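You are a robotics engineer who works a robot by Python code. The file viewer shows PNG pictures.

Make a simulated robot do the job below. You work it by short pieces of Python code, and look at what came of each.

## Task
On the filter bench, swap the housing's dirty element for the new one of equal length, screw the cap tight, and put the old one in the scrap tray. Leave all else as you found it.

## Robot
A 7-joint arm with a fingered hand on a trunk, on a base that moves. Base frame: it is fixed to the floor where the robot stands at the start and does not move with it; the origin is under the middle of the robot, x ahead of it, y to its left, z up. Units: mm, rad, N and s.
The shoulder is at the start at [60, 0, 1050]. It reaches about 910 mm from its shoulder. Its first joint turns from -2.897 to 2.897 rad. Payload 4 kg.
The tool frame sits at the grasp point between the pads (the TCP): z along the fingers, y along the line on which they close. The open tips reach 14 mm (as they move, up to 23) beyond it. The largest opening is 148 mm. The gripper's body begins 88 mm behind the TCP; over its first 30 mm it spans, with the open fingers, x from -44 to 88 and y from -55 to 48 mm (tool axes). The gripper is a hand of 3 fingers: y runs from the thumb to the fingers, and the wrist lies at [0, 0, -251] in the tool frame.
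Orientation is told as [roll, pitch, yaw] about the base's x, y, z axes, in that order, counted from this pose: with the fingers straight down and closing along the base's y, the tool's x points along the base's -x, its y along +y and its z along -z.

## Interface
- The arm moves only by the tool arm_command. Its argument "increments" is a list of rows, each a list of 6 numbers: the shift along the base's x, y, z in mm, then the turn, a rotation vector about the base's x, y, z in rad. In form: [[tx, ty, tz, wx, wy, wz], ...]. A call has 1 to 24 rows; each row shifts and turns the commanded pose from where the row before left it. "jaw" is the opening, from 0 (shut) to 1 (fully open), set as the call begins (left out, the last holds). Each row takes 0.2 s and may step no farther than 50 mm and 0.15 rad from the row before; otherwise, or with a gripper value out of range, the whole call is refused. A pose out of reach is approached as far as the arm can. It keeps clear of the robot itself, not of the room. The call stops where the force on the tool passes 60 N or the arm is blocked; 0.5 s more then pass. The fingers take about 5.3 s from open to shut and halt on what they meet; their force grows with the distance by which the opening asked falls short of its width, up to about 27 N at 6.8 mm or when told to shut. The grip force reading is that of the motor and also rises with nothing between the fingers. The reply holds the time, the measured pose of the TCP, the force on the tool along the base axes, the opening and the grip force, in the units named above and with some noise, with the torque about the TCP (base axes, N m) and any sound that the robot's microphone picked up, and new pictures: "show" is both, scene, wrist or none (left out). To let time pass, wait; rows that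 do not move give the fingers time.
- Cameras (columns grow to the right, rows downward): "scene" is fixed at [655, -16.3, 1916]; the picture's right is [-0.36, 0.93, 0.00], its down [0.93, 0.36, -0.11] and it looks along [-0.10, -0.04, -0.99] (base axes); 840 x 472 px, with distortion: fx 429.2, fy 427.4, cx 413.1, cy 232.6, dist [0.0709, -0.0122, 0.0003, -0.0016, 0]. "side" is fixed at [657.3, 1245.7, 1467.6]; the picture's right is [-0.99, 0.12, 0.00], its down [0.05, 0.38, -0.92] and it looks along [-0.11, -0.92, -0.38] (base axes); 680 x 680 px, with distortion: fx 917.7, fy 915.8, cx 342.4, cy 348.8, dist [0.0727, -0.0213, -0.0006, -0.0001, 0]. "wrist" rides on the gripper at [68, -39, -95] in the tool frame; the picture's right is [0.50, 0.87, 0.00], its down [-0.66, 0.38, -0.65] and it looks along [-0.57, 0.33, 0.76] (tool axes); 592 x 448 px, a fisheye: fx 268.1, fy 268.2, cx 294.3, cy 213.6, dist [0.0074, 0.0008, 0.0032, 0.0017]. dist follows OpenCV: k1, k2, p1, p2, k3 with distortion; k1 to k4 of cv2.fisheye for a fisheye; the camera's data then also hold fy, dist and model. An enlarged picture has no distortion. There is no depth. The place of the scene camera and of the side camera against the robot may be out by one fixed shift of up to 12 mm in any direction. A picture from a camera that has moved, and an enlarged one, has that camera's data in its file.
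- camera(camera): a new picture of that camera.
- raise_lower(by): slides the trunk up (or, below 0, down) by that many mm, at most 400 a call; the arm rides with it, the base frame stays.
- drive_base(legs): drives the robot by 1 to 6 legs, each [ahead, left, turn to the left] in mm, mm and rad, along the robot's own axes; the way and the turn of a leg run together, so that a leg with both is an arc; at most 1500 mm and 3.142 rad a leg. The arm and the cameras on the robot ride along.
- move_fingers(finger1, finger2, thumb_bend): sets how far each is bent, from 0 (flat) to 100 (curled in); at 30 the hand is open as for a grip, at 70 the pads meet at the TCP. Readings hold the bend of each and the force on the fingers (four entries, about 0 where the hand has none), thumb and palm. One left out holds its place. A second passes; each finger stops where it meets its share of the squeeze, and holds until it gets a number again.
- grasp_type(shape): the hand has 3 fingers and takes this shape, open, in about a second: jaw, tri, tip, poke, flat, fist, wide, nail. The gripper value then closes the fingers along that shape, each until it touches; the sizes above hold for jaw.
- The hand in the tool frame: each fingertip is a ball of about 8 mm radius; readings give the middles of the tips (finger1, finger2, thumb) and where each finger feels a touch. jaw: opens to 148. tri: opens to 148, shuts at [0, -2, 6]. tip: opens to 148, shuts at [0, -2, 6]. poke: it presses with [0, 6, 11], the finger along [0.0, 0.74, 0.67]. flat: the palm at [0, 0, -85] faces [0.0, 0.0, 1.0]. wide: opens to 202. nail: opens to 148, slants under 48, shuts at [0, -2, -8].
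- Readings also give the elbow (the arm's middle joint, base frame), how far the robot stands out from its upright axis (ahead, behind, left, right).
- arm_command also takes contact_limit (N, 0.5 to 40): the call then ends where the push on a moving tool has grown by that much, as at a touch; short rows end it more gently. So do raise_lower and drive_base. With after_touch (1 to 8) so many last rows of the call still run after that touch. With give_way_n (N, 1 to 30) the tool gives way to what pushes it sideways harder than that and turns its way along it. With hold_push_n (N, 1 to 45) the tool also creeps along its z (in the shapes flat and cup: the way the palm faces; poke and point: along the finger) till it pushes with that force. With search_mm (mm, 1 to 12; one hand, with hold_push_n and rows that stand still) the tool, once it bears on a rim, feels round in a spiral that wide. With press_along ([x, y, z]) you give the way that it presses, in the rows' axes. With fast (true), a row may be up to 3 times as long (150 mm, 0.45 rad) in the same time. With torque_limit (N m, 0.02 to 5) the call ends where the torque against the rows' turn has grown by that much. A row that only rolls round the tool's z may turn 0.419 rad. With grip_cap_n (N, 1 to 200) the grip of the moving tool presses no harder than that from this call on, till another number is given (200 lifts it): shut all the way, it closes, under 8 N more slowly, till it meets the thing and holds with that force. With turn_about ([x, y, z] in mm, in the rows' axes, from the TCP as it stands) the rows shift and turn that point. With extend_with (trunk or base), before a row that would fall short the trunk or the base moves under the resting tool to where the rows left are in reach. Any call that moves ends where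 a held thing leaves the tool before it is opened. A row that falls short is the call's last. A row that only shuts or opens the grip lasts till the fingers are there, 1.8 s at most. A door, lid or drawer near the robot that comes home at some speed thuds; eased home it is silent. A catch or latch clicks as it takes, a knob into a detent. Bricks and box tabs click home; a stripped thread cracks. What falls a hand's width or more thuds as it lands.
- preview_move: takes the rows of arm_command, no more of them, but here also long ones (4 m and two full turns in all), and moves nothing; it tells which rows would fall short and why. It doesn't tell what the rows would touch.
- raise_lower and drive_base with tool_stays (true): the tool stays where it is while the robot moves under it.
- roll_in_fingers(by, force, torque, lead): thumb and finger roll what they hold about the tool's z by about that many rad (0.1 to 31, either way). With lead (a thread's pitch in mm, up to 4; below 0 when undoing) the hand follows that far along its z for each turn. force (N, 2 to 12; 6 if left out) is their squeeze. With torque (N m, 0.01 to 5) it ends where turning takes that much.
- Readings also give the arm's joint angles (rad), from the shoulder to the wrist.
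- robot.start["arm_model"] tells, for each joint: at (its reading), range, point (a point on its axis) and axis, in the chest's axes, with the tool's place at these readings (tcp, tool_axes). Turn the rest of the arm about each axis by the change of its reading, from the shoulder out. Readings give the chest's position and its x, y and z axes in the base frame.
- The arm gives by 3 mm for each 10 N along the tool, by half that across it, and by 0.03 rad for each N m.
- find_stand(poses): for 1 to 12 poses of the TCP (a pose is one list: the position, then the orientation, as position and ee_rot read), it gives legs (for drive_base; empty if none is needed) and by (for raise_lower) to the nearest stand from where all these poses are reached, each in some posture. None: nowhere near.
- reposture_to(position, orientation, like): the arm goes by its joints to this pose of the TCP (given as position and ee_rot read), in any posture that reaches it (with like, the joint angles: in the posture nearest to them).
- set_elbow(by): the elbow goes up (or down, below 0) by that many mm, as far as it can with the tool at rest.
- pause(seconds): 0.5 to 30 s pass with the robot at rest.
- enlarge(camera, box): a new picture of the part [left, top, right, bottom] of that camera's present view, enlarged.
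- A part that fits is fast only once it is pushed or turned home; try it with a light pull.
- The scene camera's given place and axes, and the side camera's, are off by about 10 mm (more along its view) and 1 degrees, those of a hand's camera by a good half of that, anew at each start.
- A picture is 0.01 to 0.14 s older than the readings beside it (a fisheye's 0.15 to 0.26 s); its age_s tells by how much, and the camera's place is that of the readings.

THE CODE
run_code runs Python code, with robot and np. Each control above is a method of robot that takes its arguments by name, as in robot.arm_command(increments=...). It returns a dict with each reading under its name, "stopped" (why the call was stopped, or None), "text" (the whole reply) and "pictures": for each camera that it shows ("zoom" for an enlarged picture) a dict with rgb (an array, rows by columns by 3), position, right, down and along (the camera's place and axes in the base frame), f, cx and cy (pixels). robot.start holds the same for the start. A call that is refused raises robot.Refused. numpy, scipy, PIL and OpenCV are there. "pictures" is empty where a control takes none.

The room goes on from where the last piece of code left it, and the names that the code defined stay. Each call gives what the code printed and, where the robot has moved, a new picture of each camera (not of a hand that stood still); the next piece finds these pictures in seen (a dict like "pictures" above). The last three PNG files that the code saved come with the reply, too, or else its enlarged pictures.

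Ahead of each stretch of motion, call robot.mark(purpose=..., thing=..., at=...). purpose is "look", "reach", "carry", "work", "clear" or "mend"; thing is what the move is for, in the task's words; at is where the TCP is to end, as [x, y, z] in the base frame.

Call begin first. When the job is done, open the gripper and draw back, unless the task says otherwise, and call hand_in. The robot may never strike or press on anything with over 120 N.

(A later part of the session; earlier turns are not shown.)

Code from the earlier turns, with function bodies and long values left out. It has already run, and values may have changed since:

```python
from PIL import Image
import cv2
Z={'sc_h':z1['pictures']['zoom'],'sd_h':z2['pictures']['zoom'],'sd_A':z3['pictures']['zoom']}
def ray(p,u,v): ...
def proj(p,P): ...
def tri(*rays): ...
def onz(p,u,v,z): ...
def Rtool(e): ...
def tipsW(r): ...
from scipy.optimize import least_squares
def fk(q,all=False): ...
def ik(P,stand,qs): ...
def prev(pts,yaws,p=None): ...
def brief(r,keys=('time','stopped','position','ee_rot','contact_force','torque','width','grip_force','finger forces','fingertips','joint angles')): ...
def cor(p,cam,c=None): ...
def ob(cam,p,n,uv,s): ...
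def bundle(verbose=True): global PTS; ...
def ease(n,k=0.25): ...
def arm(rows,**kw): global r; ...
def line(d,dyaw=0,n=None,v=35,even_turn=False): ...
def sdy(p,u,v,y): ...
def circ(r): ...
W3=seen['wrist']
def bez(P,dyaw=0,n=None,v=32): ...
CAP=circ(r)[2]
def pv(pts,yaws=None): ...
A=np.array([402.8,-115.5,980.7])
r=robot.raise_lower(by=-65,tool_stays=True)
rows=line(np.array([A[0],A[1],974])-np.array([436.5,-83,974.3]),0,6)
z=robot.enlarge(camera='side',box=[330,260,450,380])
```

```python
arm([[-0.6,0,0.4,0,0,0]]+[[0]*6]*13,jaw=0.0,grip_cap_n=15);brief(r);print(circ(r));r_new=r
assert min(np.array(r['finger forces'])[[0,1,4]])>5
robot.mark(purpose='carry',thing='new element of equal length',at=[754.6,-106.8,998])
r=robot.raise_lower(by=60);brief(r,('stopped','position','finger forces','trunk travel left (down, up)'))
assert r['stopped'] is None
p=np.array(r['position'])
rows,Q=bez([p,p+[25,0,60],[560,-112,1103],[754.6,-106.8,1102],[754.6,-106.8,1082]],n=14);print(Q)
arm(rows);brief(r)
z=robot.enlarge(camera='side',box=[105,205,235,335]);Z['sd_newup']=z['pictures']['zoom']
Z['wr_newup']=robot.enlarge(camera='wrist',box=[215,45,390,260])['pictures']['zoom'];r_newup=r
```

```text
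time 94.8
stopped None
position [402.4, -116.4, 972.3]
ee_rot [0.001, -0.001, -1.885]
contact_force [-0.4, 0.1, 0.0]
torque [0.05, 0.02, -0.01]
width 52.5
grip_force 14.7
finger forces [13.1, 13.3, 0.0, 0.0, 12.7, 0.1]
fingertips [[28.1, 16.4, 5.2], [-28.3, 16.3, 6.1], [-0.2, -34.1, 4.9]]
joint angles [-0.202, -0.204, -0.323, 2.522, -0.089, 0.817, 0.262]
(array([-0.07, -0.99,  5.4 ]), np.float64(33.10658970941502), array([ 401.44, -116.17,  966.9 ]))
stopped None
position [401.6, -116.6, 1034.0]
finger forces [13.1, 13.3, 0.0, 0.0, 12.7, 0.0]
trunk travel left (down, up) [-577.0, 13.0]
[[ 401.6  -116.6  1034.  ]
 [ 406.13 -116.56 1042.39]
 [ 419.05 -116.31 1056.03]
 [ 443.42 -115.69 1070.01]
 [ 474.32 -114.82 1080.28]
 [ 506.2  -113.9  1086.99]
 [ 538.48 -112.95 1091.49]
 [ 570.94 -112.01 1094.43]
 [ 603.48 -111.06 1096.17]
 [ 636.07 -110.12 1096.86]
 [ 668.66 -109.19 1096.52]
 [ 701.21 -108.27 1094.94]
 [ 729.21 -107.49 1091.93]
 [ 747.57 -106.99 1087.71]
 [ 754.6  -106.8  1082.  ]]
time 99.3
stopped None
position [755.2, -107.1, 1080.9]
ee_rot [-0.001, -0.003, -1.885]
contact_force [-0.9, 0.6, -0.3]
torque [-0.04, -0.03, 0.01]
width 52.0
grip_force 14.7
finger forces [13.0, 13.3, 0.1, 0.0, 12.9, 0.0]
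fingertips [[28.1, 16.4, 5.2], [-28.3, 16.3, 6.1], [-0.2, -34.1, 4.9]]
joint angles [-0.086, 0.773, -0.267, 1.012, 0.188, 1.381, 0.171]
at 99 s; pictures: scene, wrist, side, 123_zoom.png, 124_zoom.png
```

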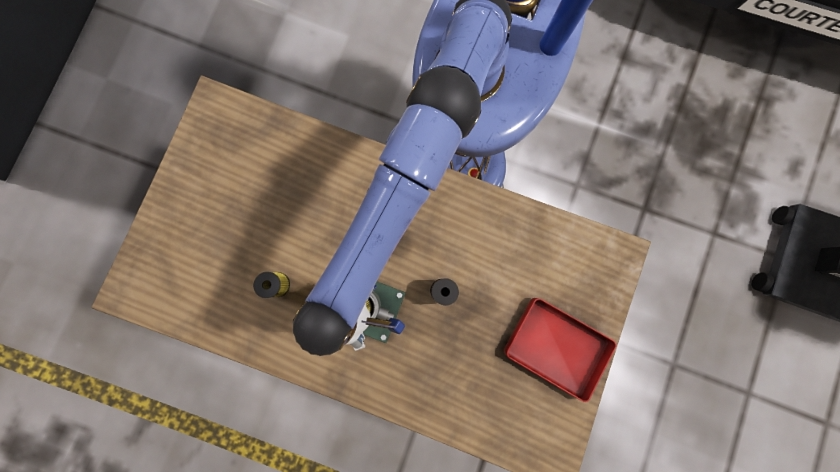

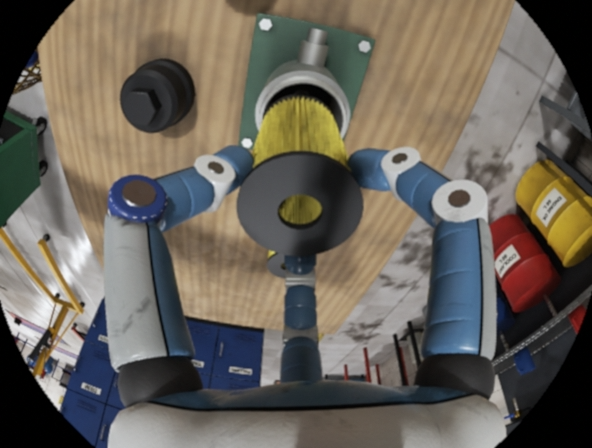

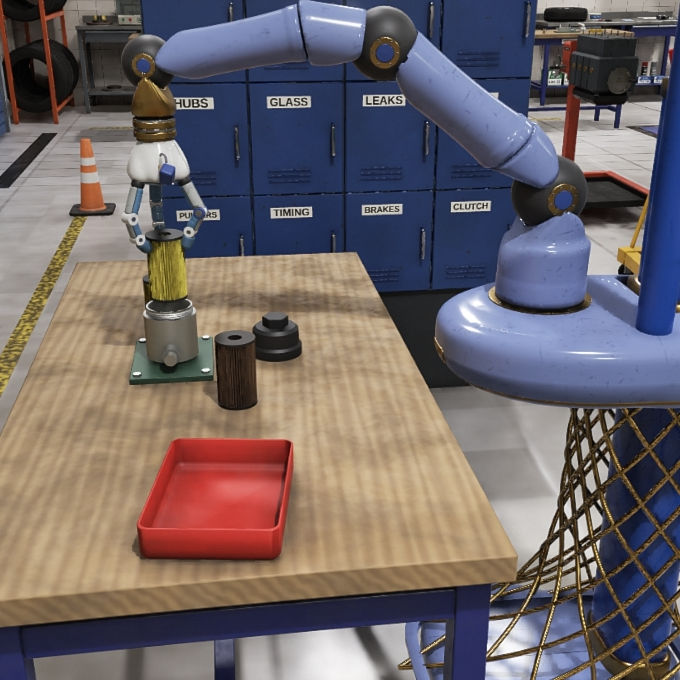

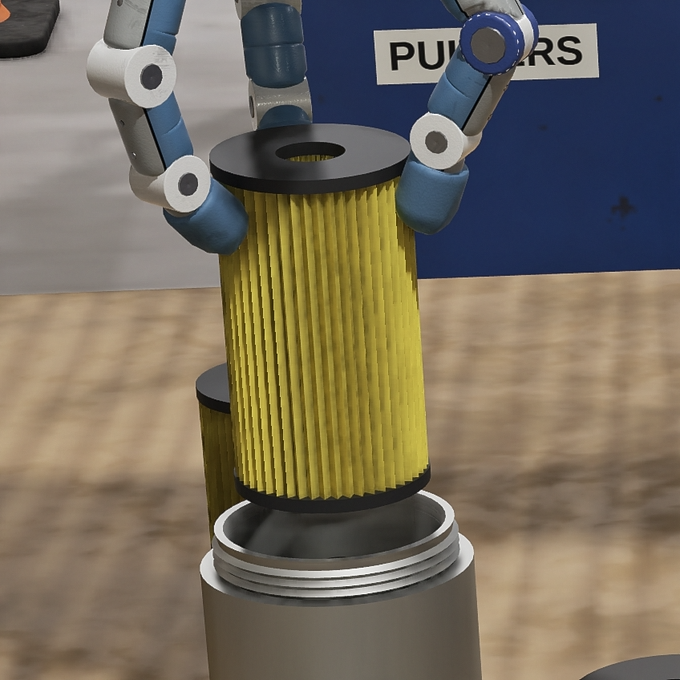

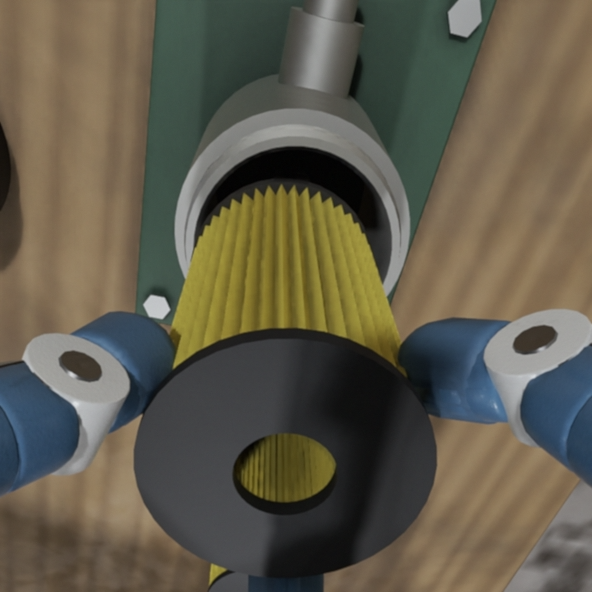

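```python
ps=cor(Z['sd_newup'],'side');pw=cor(Z['wr_newup'],'wrist')
def fitcirc(obs,x0,R=None):
    # obs: list of (pic,uv); horizontal circle
    def f(x):
        rr=R if R else x[3]
        out=[]
        for p,uv in obs:
            a=np.linspace(0,2*np.pi,1440);C=proj(p,np.c_[x[0]+rr*np.cos(a),x[1]+rr*np.sin(a),np.full_like(a,x[2])])
            out.append(cv2.pointPolygonTest(C.astype(np.float32),(float(uv[0]),float(uv[1])),True))
        return out
    s=least_squares(f,x0,diff_step=1e-4);return s.x,np.round(s.fun,1)
print('bottom',fitcirc([(ps,(236.5,487)),(ps,(431.5,478)),(ps,(334,513))],[754,-107,989],28.4))
print('bottom front',sdy(Z['sd_newup'],334,513,-107+28.4),'top front',sdy(Z['sd_newup'],312,180,-107+28.4),'top',sdy(Z['sd_newup'],311,152,-107))
print('bottom near edge (wrist)',onz(pw,288,178,994.3),'rim inner near',onz(pw,294,147,977.5),'top near',onz(pw,285,339,1089.5),'top far',onz(pw,285,576,1089.5))
print('rim inner',sdy(Z['sd_newup'],221,526,-107),sdy(Z['sd_newup'],446,516,-107))
pw0=cor(Z['wr_oldup'],'wrist')
print('old: bottom near edge',onz(pw0,290,173,1005.6),'rim',onz(pw0,291,141,977.5),onz(pw0,291,341,1101),onz(pw0,291,572,1101))
```

```text
bottom (array([ 754.16, -114.31,  988.12]), array([-0., -0., -0.]))
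bottom front [752.24 -78.6  990.62] top front [ 751.26  -78.6  1089.69] top [ 753.06 -107.   1090.06]
bottom near edge (wrist) [751.39 -80.19 994.3 ] rim inner near [752.45 -75.78 977.5 ] top near [ 749.12  -79.8  1089.5 ] top far [ 762.3  -136.02 1089.5 ]
rim inner [ 787.35 -107.    978.01] [ 721.89 -107.    978.26]
old: bottom near edge [ 750.26  -78.76 1005.6 ] rim [750.64 -76.59 977.5 ] [ 748.83  -80.26 1101.  ] [ 762.19 -135.73 1101.  ]
at 99 s; pictures: none, as the robot has not moved
```

```python
robot.mark(purpose='carry',thing='new element of equal length',at=[755.7,-106.9,996])
rows=[[0.6,0,-4,0,0,0],[0.5,0,-5,0,0,0]]+[[0,0,-5,0,0,0]]*13+[[0,0,-3,0,0,0]]*2+[[0,0,-2,0,0,0]]*5
arm(rows,contact_limit=6);print(r['text'])
z=robot.enlarge(camera='side',box=[110,250,230,370]);Z['sd_newin']=z['pictures']['zoom']
```

```text
time: 104.4
position: [756.5, -107.2, 995.8]
ee_rot: [-0.001, 0.001, -1.885]
contact_force: [0.0, 0.4, 1.9]
torque: [0.02, 0.04, -0.01]
width: 52.7
grip_force: 14.3
shape: jaw
bend: [57.0, 57.0, 55.0]
finger forces: [14.6, 14.0, 0.0, 0.0, 13.8, 0.0]
fingertips: [[28.1, 16.4, 5.2], [-27.8, 17.3, 6.2], [-0.2, -34.1, 4.9]]
touch: [[23.9, 13.0, 5.4], [-23.0, 15.8, 6.0], [-0.1, -28.8, 4.9]]
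joint angles: [-0.087, 0.84, -0.246, 1.157, 0.201, 1.169, 0.157]
elbow: [450.1, -65.0, 1343.1]
joints allow a turn about the tool's z of: [3.142, -3.665]
trunk travel left (down, up): [-577.0, 13.0]
robot x, y, heading: [115.8, -81.2, 0.004]
stands out: [701.0, 344.0, 340.0, 325.0]
chest position: [113.7, -80.6, 1142.1]
chest axes: [[1.0, 0.0016, 0.0], [-0.0016, 1.0, -0.0001], [0.0, 0.0001, 1.0]]
stopped in row 22: the force on the tool changed by as much as was asked; the commanded pose now lies on the row's line, as far along as the tool got
at 104 s; pictures: scene, wrist, side, 127_zoom.png
```

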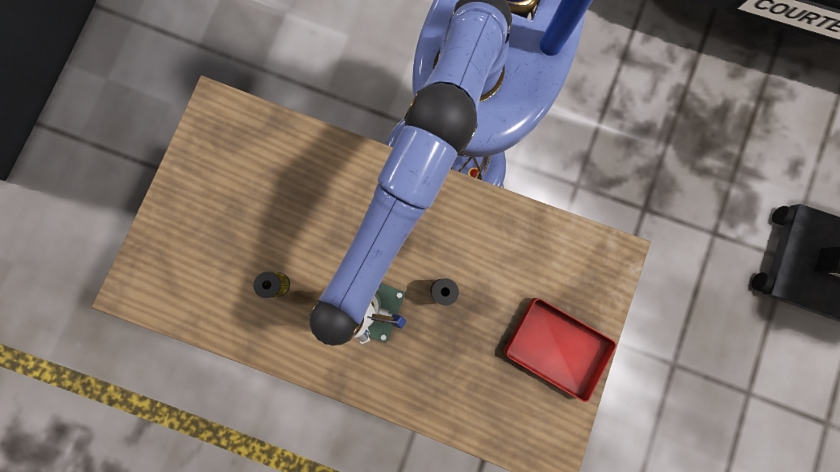

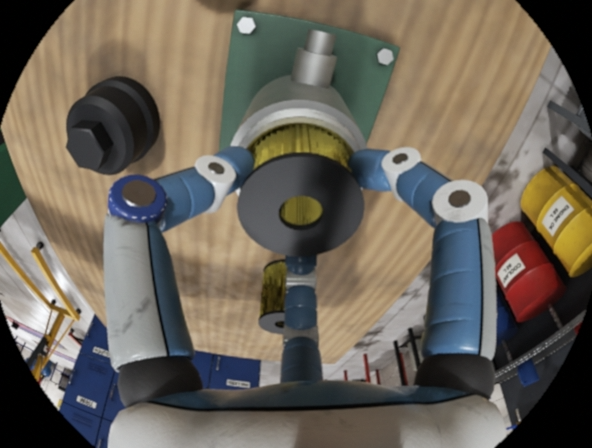

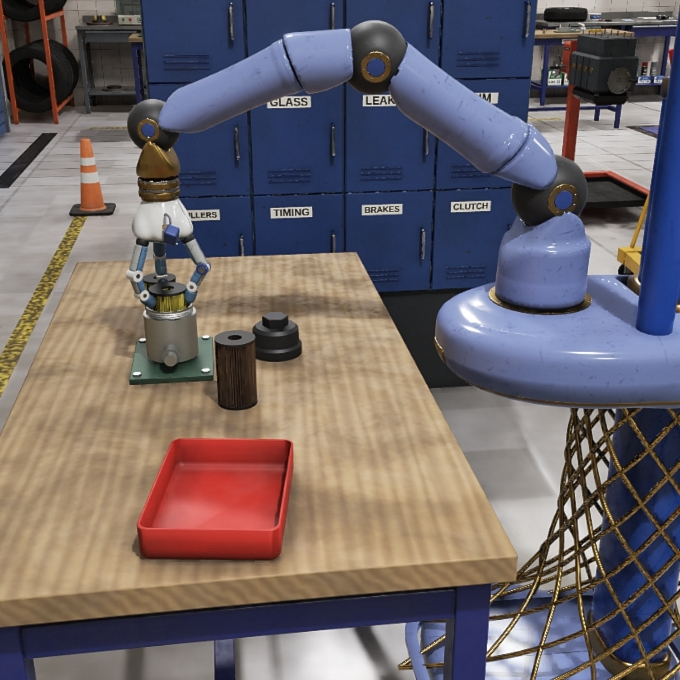

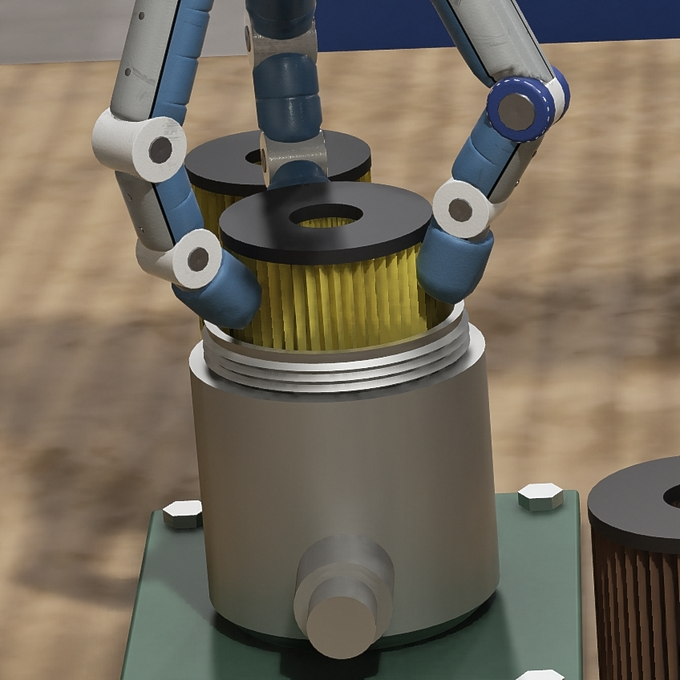

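```python
robot.mark(purpose='work',thing='new element of equal length',at=[755.7,-106.9,995])
arm([[-0.3,0.1,-1.5,0,0,0],[-0.3,0.1,-1.5,0,0,0],[0]*6,[0]*6]);print(r['text'])
z=robot.enlarge(camera='side',box=[110,250,230,370])
z=robot.enlarge(camera='scene',box=[320,195,460,275]);Z['sc_cap']=z['pictures']['zoom']
z=robot.enlarge(camera='side',box=[220,270,340,390]);Z['sd_cap']=z['pictures']['zoom']
```

```text
time: 105.3
position: [756.3, -107.3, 995.3]
ee_rot: [0.001, 0.001, -1.885]
contact_force: [0.6, -1.9, 6.3]
mean force: [0.04, -1.6, 6.6]
torque: [0.06, 0.06, 0.0]
width: 52.7
grip_force: 15.0
shape: jaw
bend: [57.0, 57.0, 55.0]
finger forces: [15.0, 15.0, 0.0, 0.1, 13.7, 0.1]
fingertips: [[28.1, 16.4, 5.2], [-27.8, 17.3, 6.2], [-0.2, -34.1, 4.9]]
touch: [[23.8, 13.9, 4.5], [-23.1, 14.3, 5.0], [-1.6, -29.5, 5.6]]
joint angles: [-0.087, 0.84, -0.246, 1.159, 0.201, 1.166, 0.157]
elbow: [450.1, -65.0, 1343.1]
joints allow a turn about the tool's z of: [3.142, -3.665]
trunk travel left (down, up): [-577.0, 13.0]
robot x, y, heading: [115.8, -81.2, 0.004]
stands out: [701.0, 344.0, 340.0, 325.0]
chest position: [113.3, -80.8, 1142.2]
chest axes: [[1.0, 0.0015, 0.0003], [-0.0015, 1.0, 0.0001], [-0.0003, -0.0001, 1.0]]
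at 105 s; pictures: scene, wrist, side, 130_zoom.png, 131_zoom.png, 132_zoom.png
```

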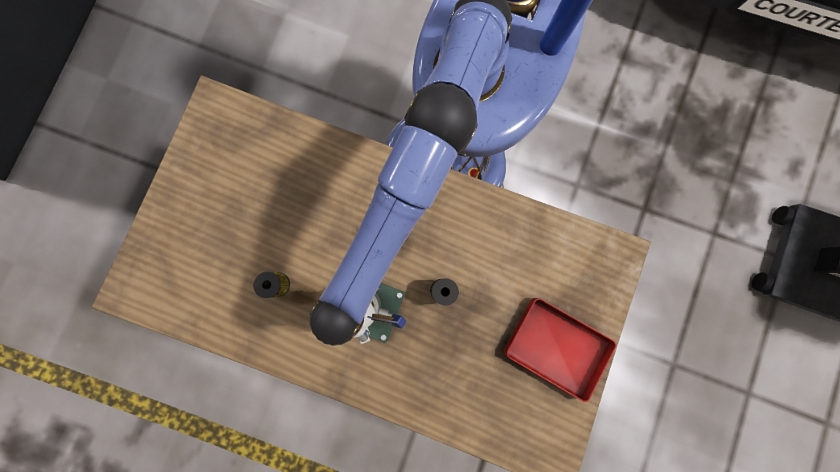

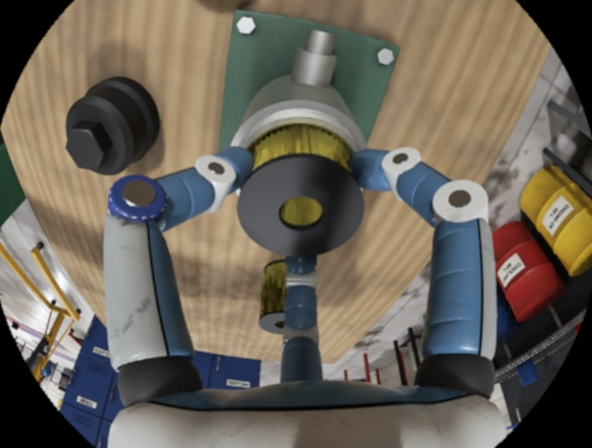

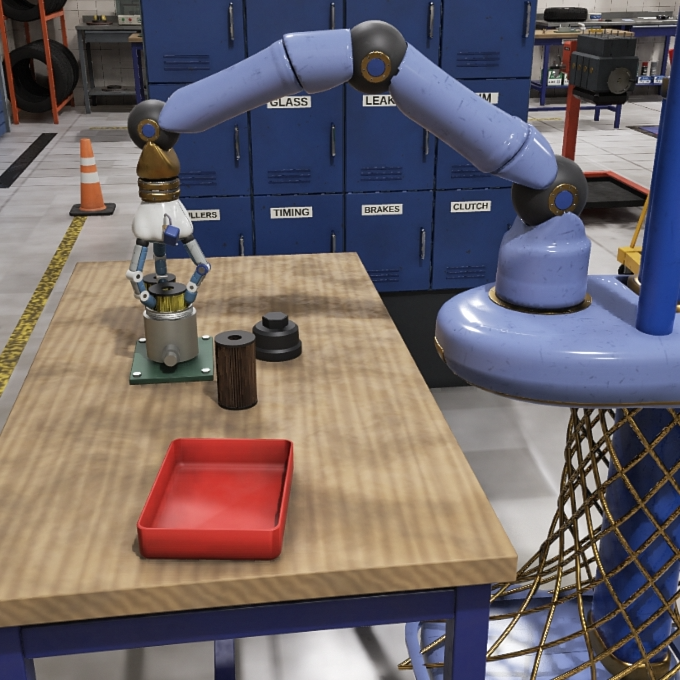

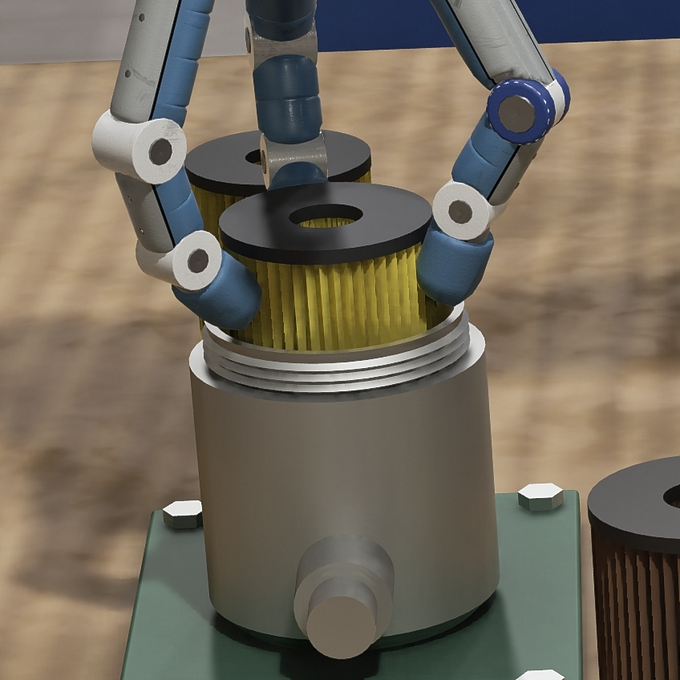

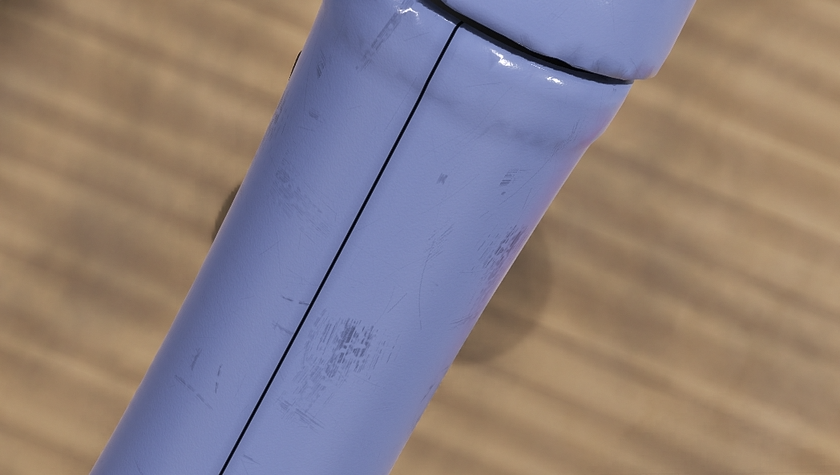

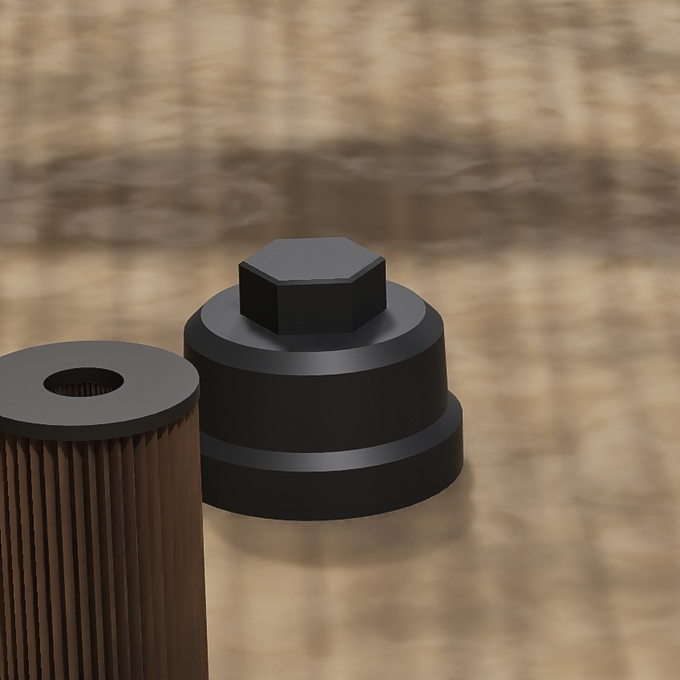

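```python
c=tri(ray(cor(Z['sd_cap'],'side'),312,259),ray(cor(seen['wrist'],'wrist'),86,150));print(c,CAP)
print(sdy(Z['sd_cap'],312,259,CAP[1]))
robot.mark(purpose='clear',thing='new element of equal length',at=[756,-107,996])
arm([[0,0,2.5,0,0,0]]+[[0]*6]*5,jaw=0.68,grip_cap_n=200);brief(r,('stopped','position','width'))
assert r['width']>75
p=np.array([755.8,-107.0,995.6])
robot.mark(purpose='reach',thing='housing cap',at=[591.3,-130.4,918])
rows,Q=bez([p,p+[0,0,70],p+[0,0,85],[591.3,-130.4,1085],[591.3,-130.4,1060],[591.3,-130.4,975]],1.75,n=15);print(Q)
arm(rows);brief(r)
z=robot.enlarge(camera='side',box=[220,270,340,390]);Z['sd_cap2']=z['pictures']['zoom']
z=robot.enlarge(camera='wrist',box=[215,25,390,215]);Z['wr_cap2']=z['pictures']['zoom']
z=robot.enlarge(camera='side',box=[110,250,230,370]);Z['sd_newseated']=z['pictures']['zoom']
```

```text
(array([ 592.41, -132.91,  941.44]), [1.8226180994737546, 1.8226180994737369]) [ 592.   -130.52  912.54]
[ 591.4  -130.52  943.85]
stopped None
position [756.3, -106.5, 993.9]
width 99.1
[[ 755.8  -107.    995.6 ]
 [ 755.79 -107.   1002.08]
 [ 755.48 -107.05 1014.65]
 [ 752.74 -107.43 1033.08]
 [ 741.18 -109.08 1052.4 ]
 [ 721.7  -111.85 1063.76]
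 [ 699.71 -114.98 1069.06]
 [ 677.14 -118.19 1070.52]
 [ 654.58 -121.4  1068.75]
 [ 632.65 -124.52 1063.24]
 [ 612.85 -127.33 1052.36]
 [ 598.88 -129.32 1034.61]
 [ 592.82 -130.18 1012.67]
 [ 591.47 -130.38  994.06]
 [ 591.31 -130.4   981.48]
 [ 591.3  -130.4   975.  ]]
time 110.3
stopped None
position [590.3, -128.0, 973.9]
ee_rot [0.004, 0.003, -0.135]
contact_force [-0.8, 0.1, -0.5]
torque [0.02, -0.01, -0.01]
width 100.5
grip_force 0.1
finger forces [0.0, 0.1, 0.0, 0.1, 0.0, 0.0]
fingertips [[49.7, 29.5, 5.4], [-52.0, 28.5, 5.9], [0.5, -57.9, 6.3]]
joint angles [0.183, 0.422, 0.079, 1.96, -0.042, 0.764, -1.515]
at 110 s; pictures: scene, wrist, side, 136_zoom.png, 137_zoom.png, 138_zoom.png
```

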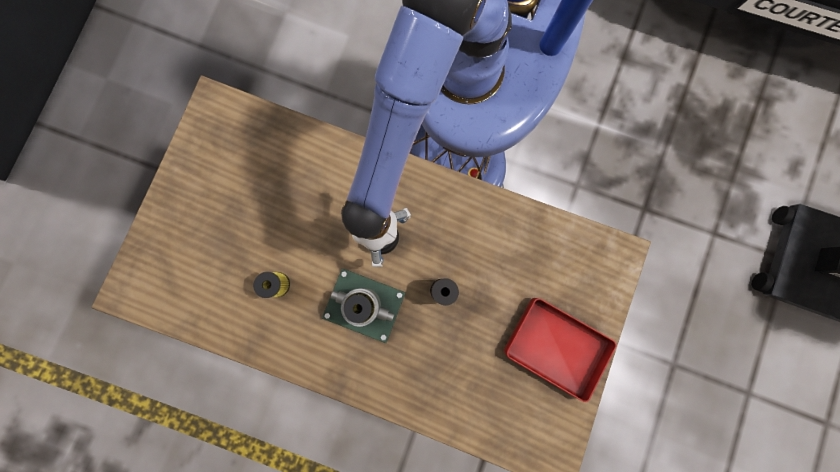

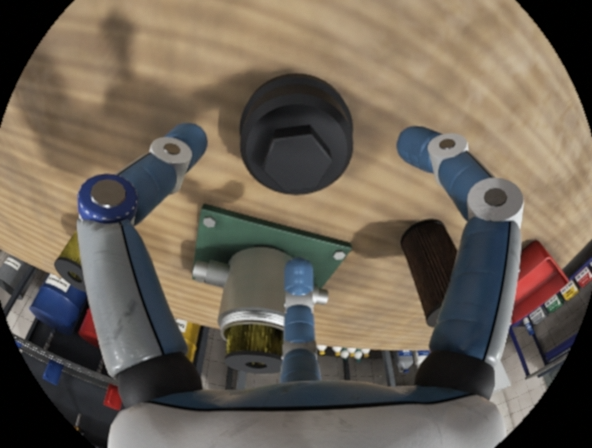

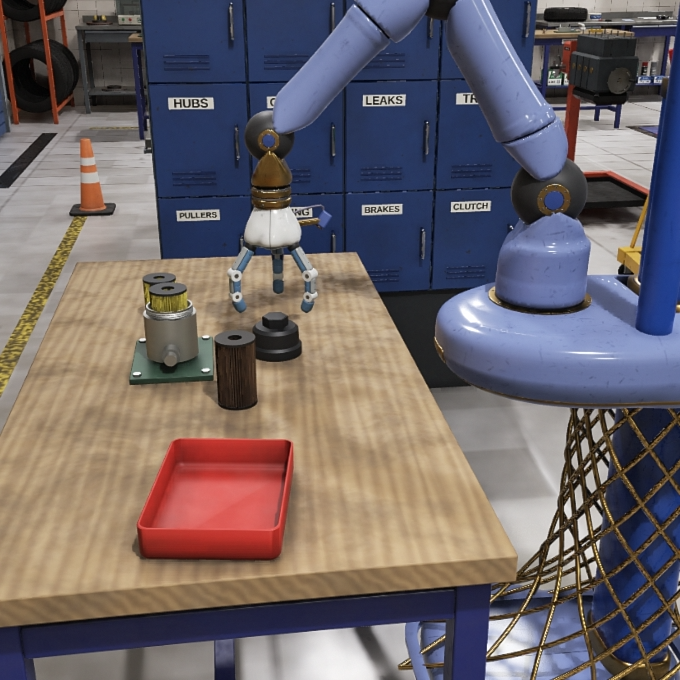

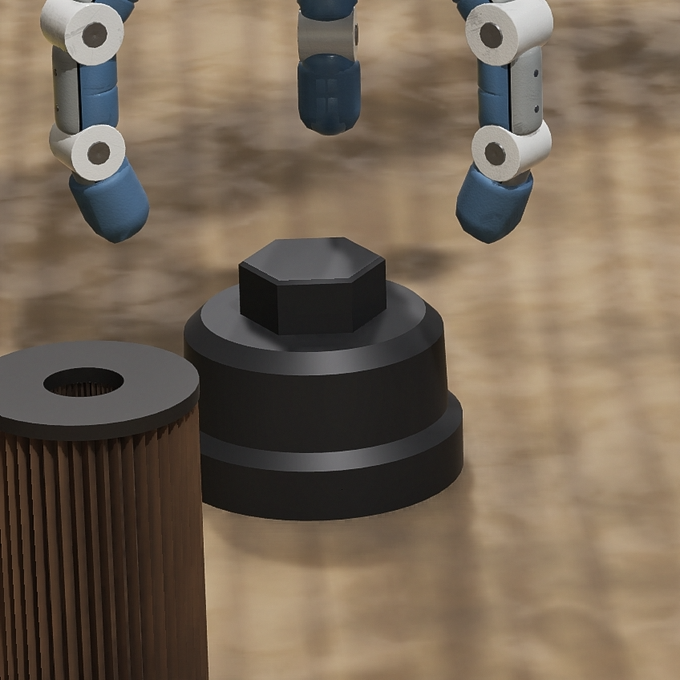

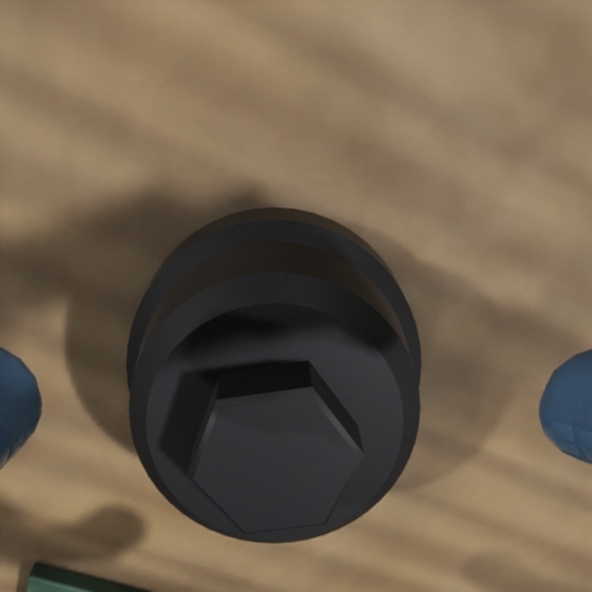

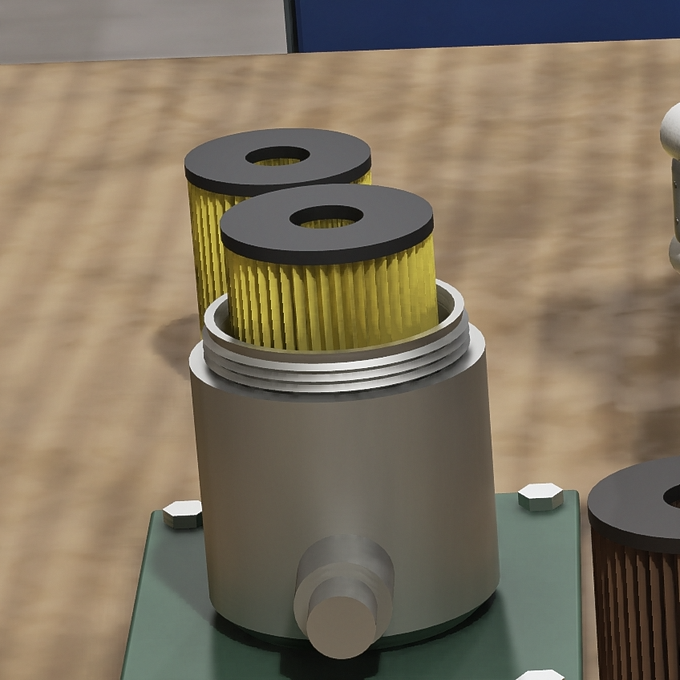

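```python
print(onz(cor(Z['wr_cap2'],'wrist'),276,466,943.9))
robot.mark(purpose='reach',thing='housing cap',at=[591.4,-130.4,918])
arm(line([0.6,-1.6,-56.5],0.55,6));brief(r,('stopped','position','contact_force','finger forces'))
assert r['stopped'] is None and max(r['finger forces'])<1
arm([[0]*6]*3,jaw=0.0);brief(r);print(circ(r));r_capgrip=r
assert min(np.array(r['finger forces'])[[0,1,4]])>12 and np.linalg.norm(circ(r)[0][:2])<4
p=np.array([591.2,-130.2,917.8])
robot.mark(purpose='carry',thing='housing cap',at=[754.6,-106.8,1012])
rows,Q=bez([p,p+[0,0,130],p+[0,0,170],[700,-114,1080],[754.6,-106.8,1078],[754.6,-106.8,1052]],1.1,n=13);print(Q)
assert all(q[2]>1055 for q in Q if 668<q[0]<750)
arm(rows);brief(r);print(circ(r));print([l for l in r['text'].split('\n') if 'allow' in l])
z=robot.enlarge(camera='side',box=[110,230,230,350]);Z['sd_capover']=z['pictures']['zoom']
z=robot.enlarge(camera='wrist',box=[195,0,425,270]);Z['wr_capover']=z['pictures']['zoom']
```

```text
[ 589.43 -131.65  943.9 ]
stopped None
position [592.8, -130.4, 917.3]
contact_force [0.6, 0.2, 0.4]
finger forces [0.1, 0.1, 0.0, 0.0, 0.1, 0.1]
time 114.2
stopped None
position [592.9, -130.4, 917.0]
ee_rot [0.003, 0.002, 0.415]
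contact_force [0.0, -0.3, -0.3]
torque [-0.01, 0.0, 0.03]
width 68.4
grip_force 27.2
finger forces [24.4, 24.6, 0.0, 0.0, 24.7, 0.1]
fingertips [[36.5, 21.0, 6.0], [-36.8, 21.3, 6.3], [0.0, -40.9, 5.2]]
joint angles [0.283, 0.55, 0.194, 1.983, -0.168, 0.627, -1.963]
(array([-0.23,  0.95,  5.83]), np.float64(41.84915769794803), array([ 592.71, -129.43,  911.17]))
[[ 591.2  -130.2   917.8 ]
 [ 591.2  -130.2   926.15]
 [ 591.27 -130.19  942.95]
 [ 591.86 -130.1   968.19]
 [ 594.09 -129.77  995.56]
 [ 600.   -128.9  1022.33]
 [ 612.88 -127.01 1046.35]
 [ 634.05 -123.91 1063.26]
 [ 659.73 -120.19 1072.02]
 [ 686.72 -116.31 1075.08]
 [ 713.87 -112.45 1074.  ]
 [ 738.28 -109.03 1068.74]
 [ 752.1  -107.13 1059.81]
 [ 754.6  -106.8  1052.  ]]
time 117.4
stopped None
position [755.6, -106.0, 1053.0]
ee_rot [-0.001, -0.004, 1.515]
contact_force [-0.1, -0.5, -1.4]
torque [-0.02, -0.01, -0.01]
width 68.4
grip_force 27.6
finger forces [24.5, 24.4, 0.1, 0.1, 24.4, 0.0]
fingertips [[36.5, 21.0, 6.0], [-36.8, 21.3, 6.3], [0.0, -40.9, 5.2]]
joint angles [0.284, 0.812, 0.463, 1.08, -0.337, 1.319, -2.951]
(array([-0.23,  0.95,  5.83]), np.float64(41.84915769794803), array([ 754.67, -105.69, 1047.17]))
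["joints allow a turn about the tool's z of: [6.283, -0.175]"]
at 117 s; pictures: scene, wrist, side, 143_zoom.png, 144_zoom.png
```

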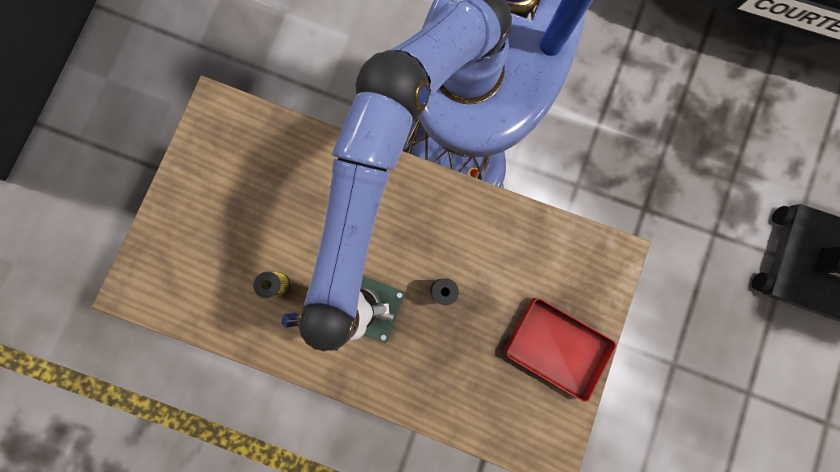

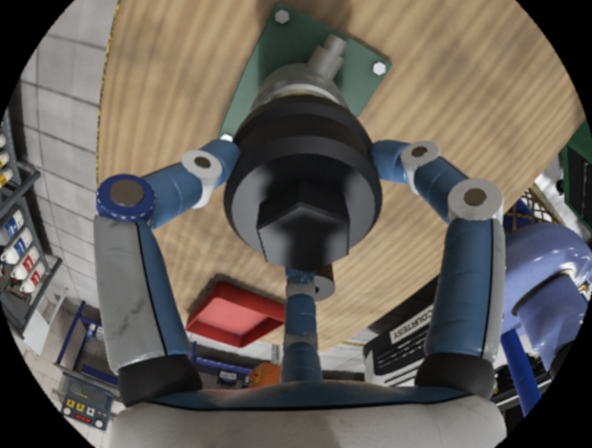

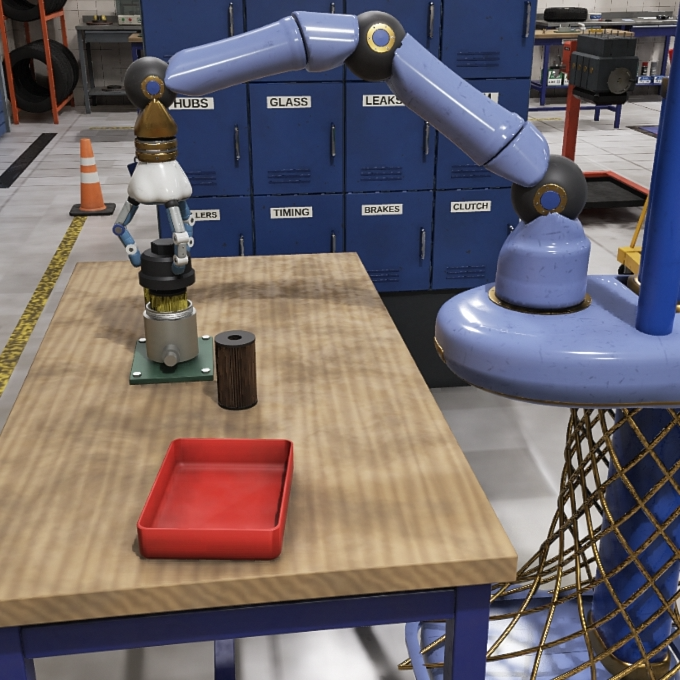

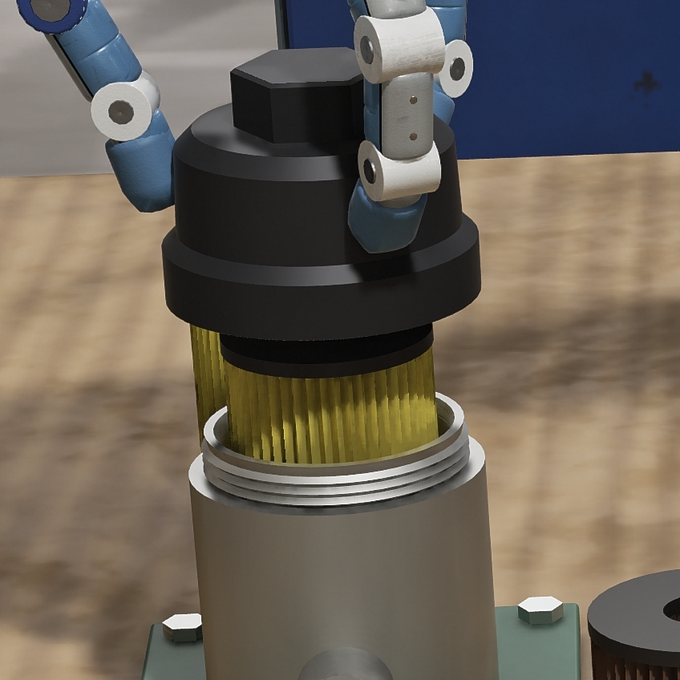

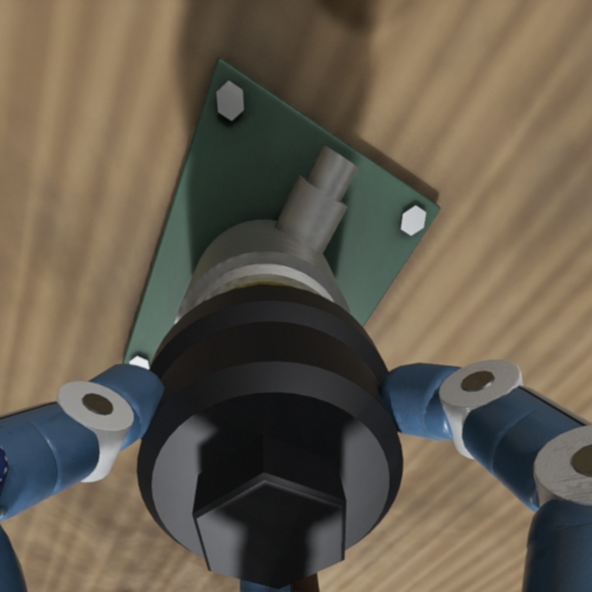

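```python
print('now',sdy(Z['sd_capover'],321.7,268,-106.8),'ref',sdy(Z['sd_grip7'],332.5,300,-106.8),sdy(Z['sd_grip0'],335,330,-106.8))
print('hex now',sdy(Z['sd_capover'],309,69,-106.8),'bottom',sdy(Z['sd_capover'],322,340,-106.8+42),'ref bottom',sdy(Z['sd_grip7'],333,373,-106.8+42),sdy(Z['sd_grip0'],335,404,-106.8+42))
def blob(p,u,v,rad=11,frac=.55):
    g=p['rgb'].astype(float).min(2);u0,v0=int(u),int(v)
    ys,xs=np.mgrid[max(0,v0-rad):v0+rad+1,u0-rad:u0+rad+1];w=g[ys,xs];m=((xs-u)**2+(ys-v)**2<=rad**2)
    m&=w>w[m].min()+frac*(w[m].max()-w[m].min());return xs[m].mean(),ys[m].mean()
W4=seen['wrist']
for W,uvs in ((W3,[(278,16),(396,79)]),(W4,[(282,17),(379.5,68)])):
    print([onz(cor(W,'wrist'),*blob(W,*uv,rad=9),895.6) for uv in uvs])
    print('cap',onz(cor(W,'wrist'),302,150,W['position'][2]-100))
im=np.hstack([cv2.resize(W['rgb'][80:290,205:400],None,fx=3,fy=3,interpolation=cv2.INTER_CUBIC) for W in (W3,W4)])
Image.fromarray((255*(im/255.)**.6).astype('uint8')).save('cmp.png')
```

```text
now [ 754.6  -106.8  1022.41] ref [ 754.74 -106.8   981.03] [ 754.68 -106.8   972.35]
hex now [ 753.92 -106.8  1077.68] bottom [ 752.77  -64.8  1016.15] ref bottom [752.89 -64.8  975.32] [752.99 -64.8  966.53]
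[array([ 806.94, -174.44,  895.6 ]), array([ 705.64, -175.44,  895.6 ])]
cap [ 766.66 -129.23  998.  ]
[array([ 807.74, -175.5 ,  895.6 ]), array([ 706.2 , -176.37,  895.6 ])]
cap [ 767.63 -128.97 1048.5 ]
at 117 s; pictures: cmp.png
```

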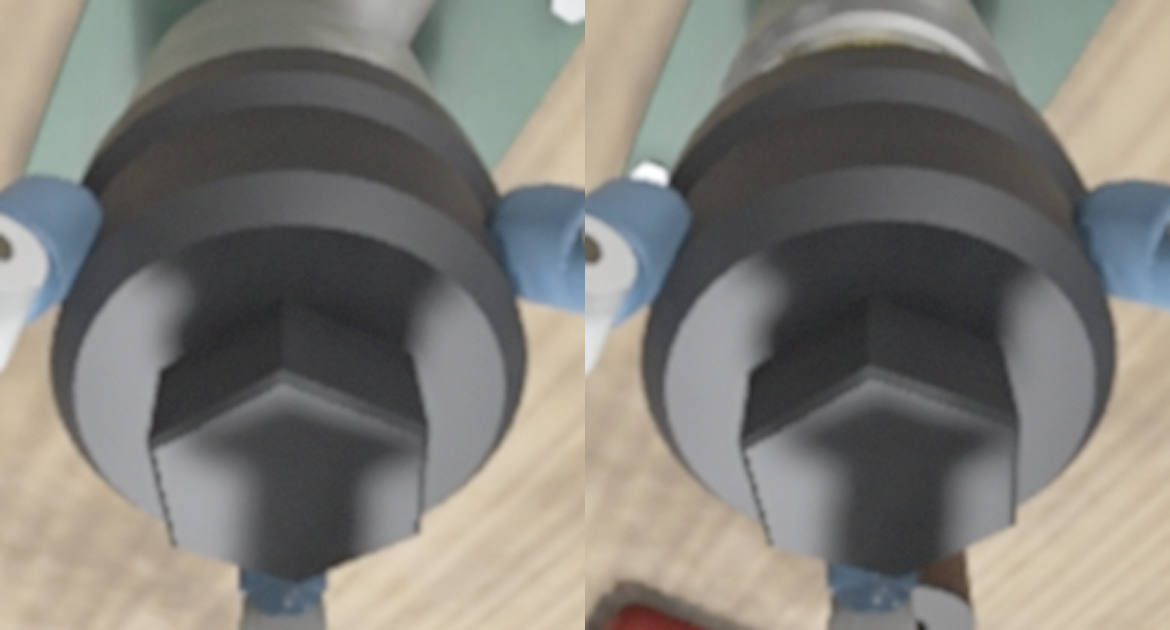

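```python
robot.mark(purpose='carry',thing='housing cap',at=[755,-106.8,1012])
rows=[[0,-0.3,-4,0,0,0],[0,-0.3,-5,0,0,0]]+[[0,0,-5,0,0,0]]*5+[[0,0,-2.5,0,0,0]]+[[0,0,-1.5,0,0,0]]*7
arm(rows,contact_limit=5);print(r['text']);print(circ(r))
z=robot.enlarge(camera='side',box=[110,250,230,370]);Z['sd_capon']=z['pictures']['zoom']
```

```text
time: 120.4
position: [754.1, -107.5, 1010.6]
ee_rot: [0.001, -0.006, 1.515]
contact_force: [1.4, 3.4, 0.8]
torque: [0.01, 0.11, 0.03]
width: 68.3
grip_force: 27.3
shape: jaw
bend: [52.0, 51.0, 51.0]
finger forces: [24.0, 26.7, 0.0, 0.0, 24.7, 0.1]
fingertips: [[34.8, 21.0, 5.2], [-37.4, 20.9, 6.5], [0.0, -40.9, 5.2]]
touch: [[31.9, 18.4, 6.9], [-32.9, 19.4, 6.4], [-1.3, -37.2, 5.4]]
joint angles: [0.272, 0.841, 0.415, 1.145, -0.321, 1.218, -2.955]
elbow: [443.8, -139.6, 1342.1]
joints allow a turn about the tool's z of: [6.283, -0.175]
trunk travel left (down, up): [-577.0, 13.0]
robot x, y, heading: [115.8, -81.2, 0.004]
stands out: [719.0, 344.0, 340.0, 325.0]
chest position: [113.9, -80.3, 1142.3]
chest axes: [[1.0, 0.0017, -0.0002], [-0.0017, 1.0, -0.0003], [0.0002, 0.0003, 1.0]]
stopped in row 13: the force on the tool changed by as much as was asked; the commanded pose now lies on the row's line, as far along as the tool got
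(array([-1.27,  0.55,  5.63]), np.float64(41.466704735082935), array([ 753.62, -106.17, 1004.97]))
at 120 s; pictures: scene, wrist, side, 147_zoom.png
```

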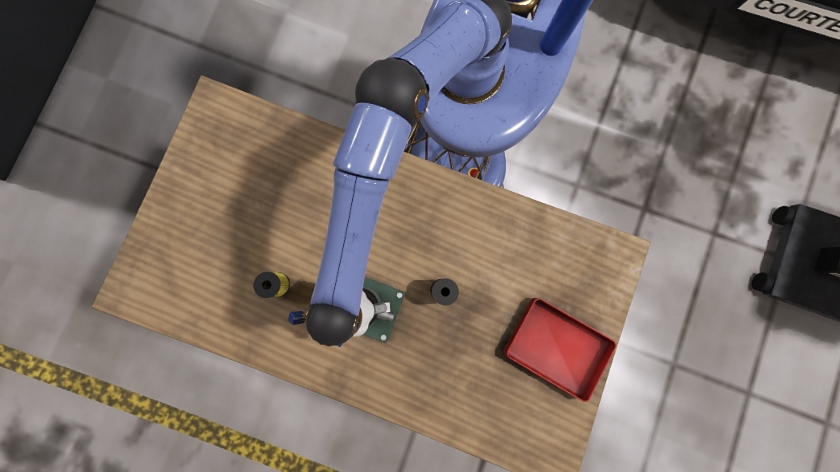

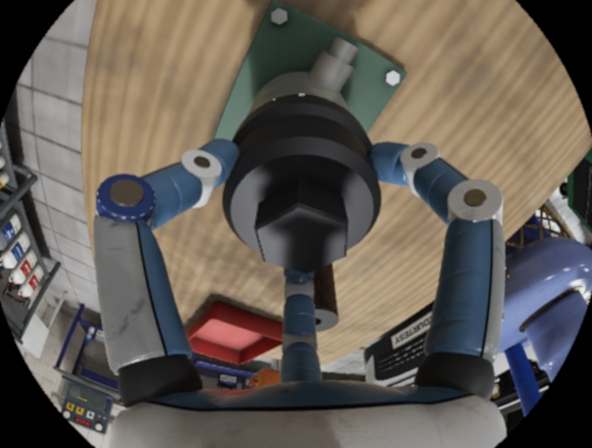

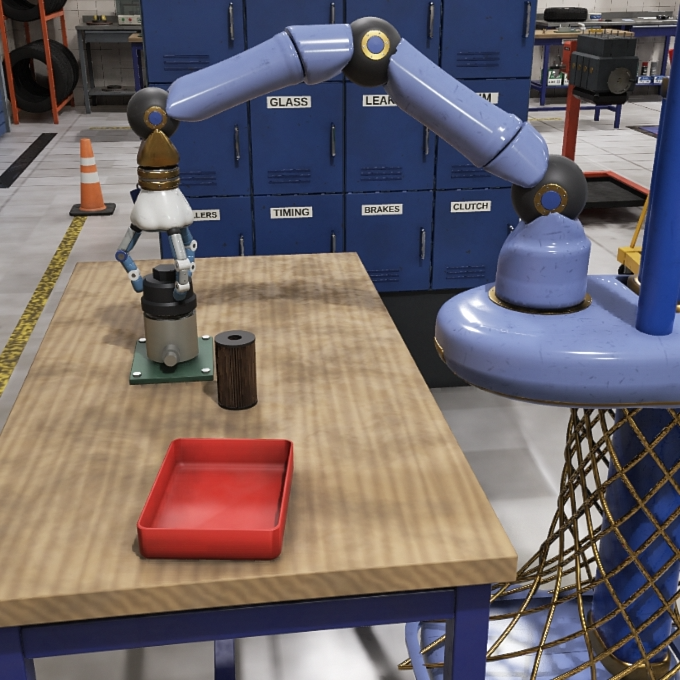

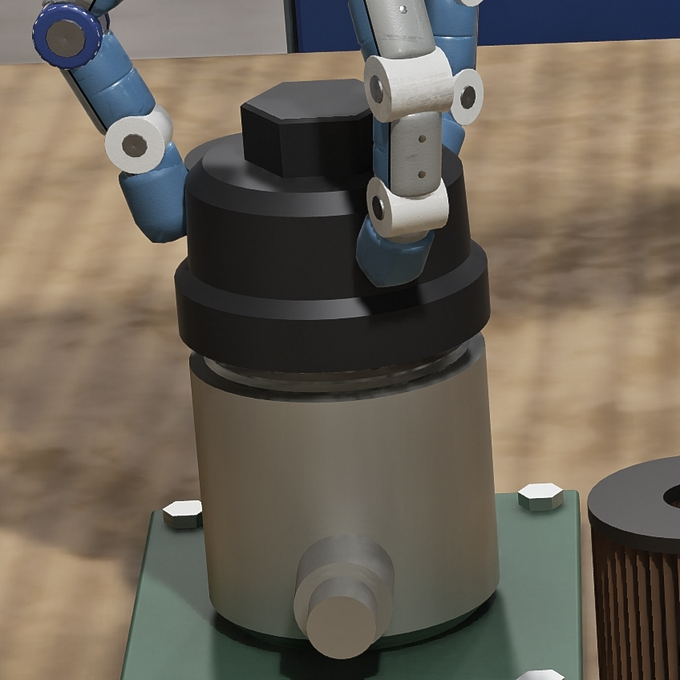

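```python
robot.mark(purpose='work',thing='housing cap',at=[754.6,-106.8,1007])
w=ease(24,0.2);print((6.4*w).max())
rows=[[0,0,-3.3*a,0,0,-6.4*a] for a in w]
rows[0][1]+=0.5;rows[0][2]-=0.8
arm(rows,torque_limit=0.5);print(r['text']);print(circ(r))
z=robot.enlarge(camera='side',box=[110,250,230,370]);Z['sd_on1']=z['pictures']['zoom']
```

```text
0.31168831168831174
time: 125.5
position: [755.8, -107.8, 1008.1]
ee_rot: [0.0, -0.005, 1.388]
contact_force: [0.5, 1.4, 1.8]
torque: [0.02, 0.01, 0.05]
width: 68.3
grip_force: 27.0
shape: jaw
bend: [52.0, 52.0, 51.0]
finger forces: [24.8, 26.0, 0.0, 0.0, 24.3, 0.0]
fingertips: [[35.6, 20.7, 5.2], [-37.4, 20.9, 6.5], [-0.2, -42.1, 6.1]]
touch: [[32.4, 17.9, 6.7], [-31.4, 19.4, 6.5], [-1.2, -37.4, 6.8]]
joint angles: [-0.374, 0.958, -0.85, 1.152, 0.695, 1.309, 2.904]
elbow: [453.3, 2.3, 1318.1]
joints allow a turn about the tool's z of: [0.175, -6.283]
trunk travel left (down, up): [-577.0, 13.0]
robot x, y, heading: [115.8, -81.2, 0.004]
stands out: [719.0, 344.0, 340.0, 325.0]
chest position: [113.5, -80.5, 1142.2]
chest axes: [[1.0, 0.0015, 0.0001], [-0.0015, 1.0, -0.0002], [-0.0001, 0.0002, 1.0]]
(array([-0.96, -0.06,  5.93]), np.float64(42.04258942531488), array([ 756.04, -106.84, 1002.17]))
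at 125 s; pictures: scene, wrist, side, 150_zoom.png
```

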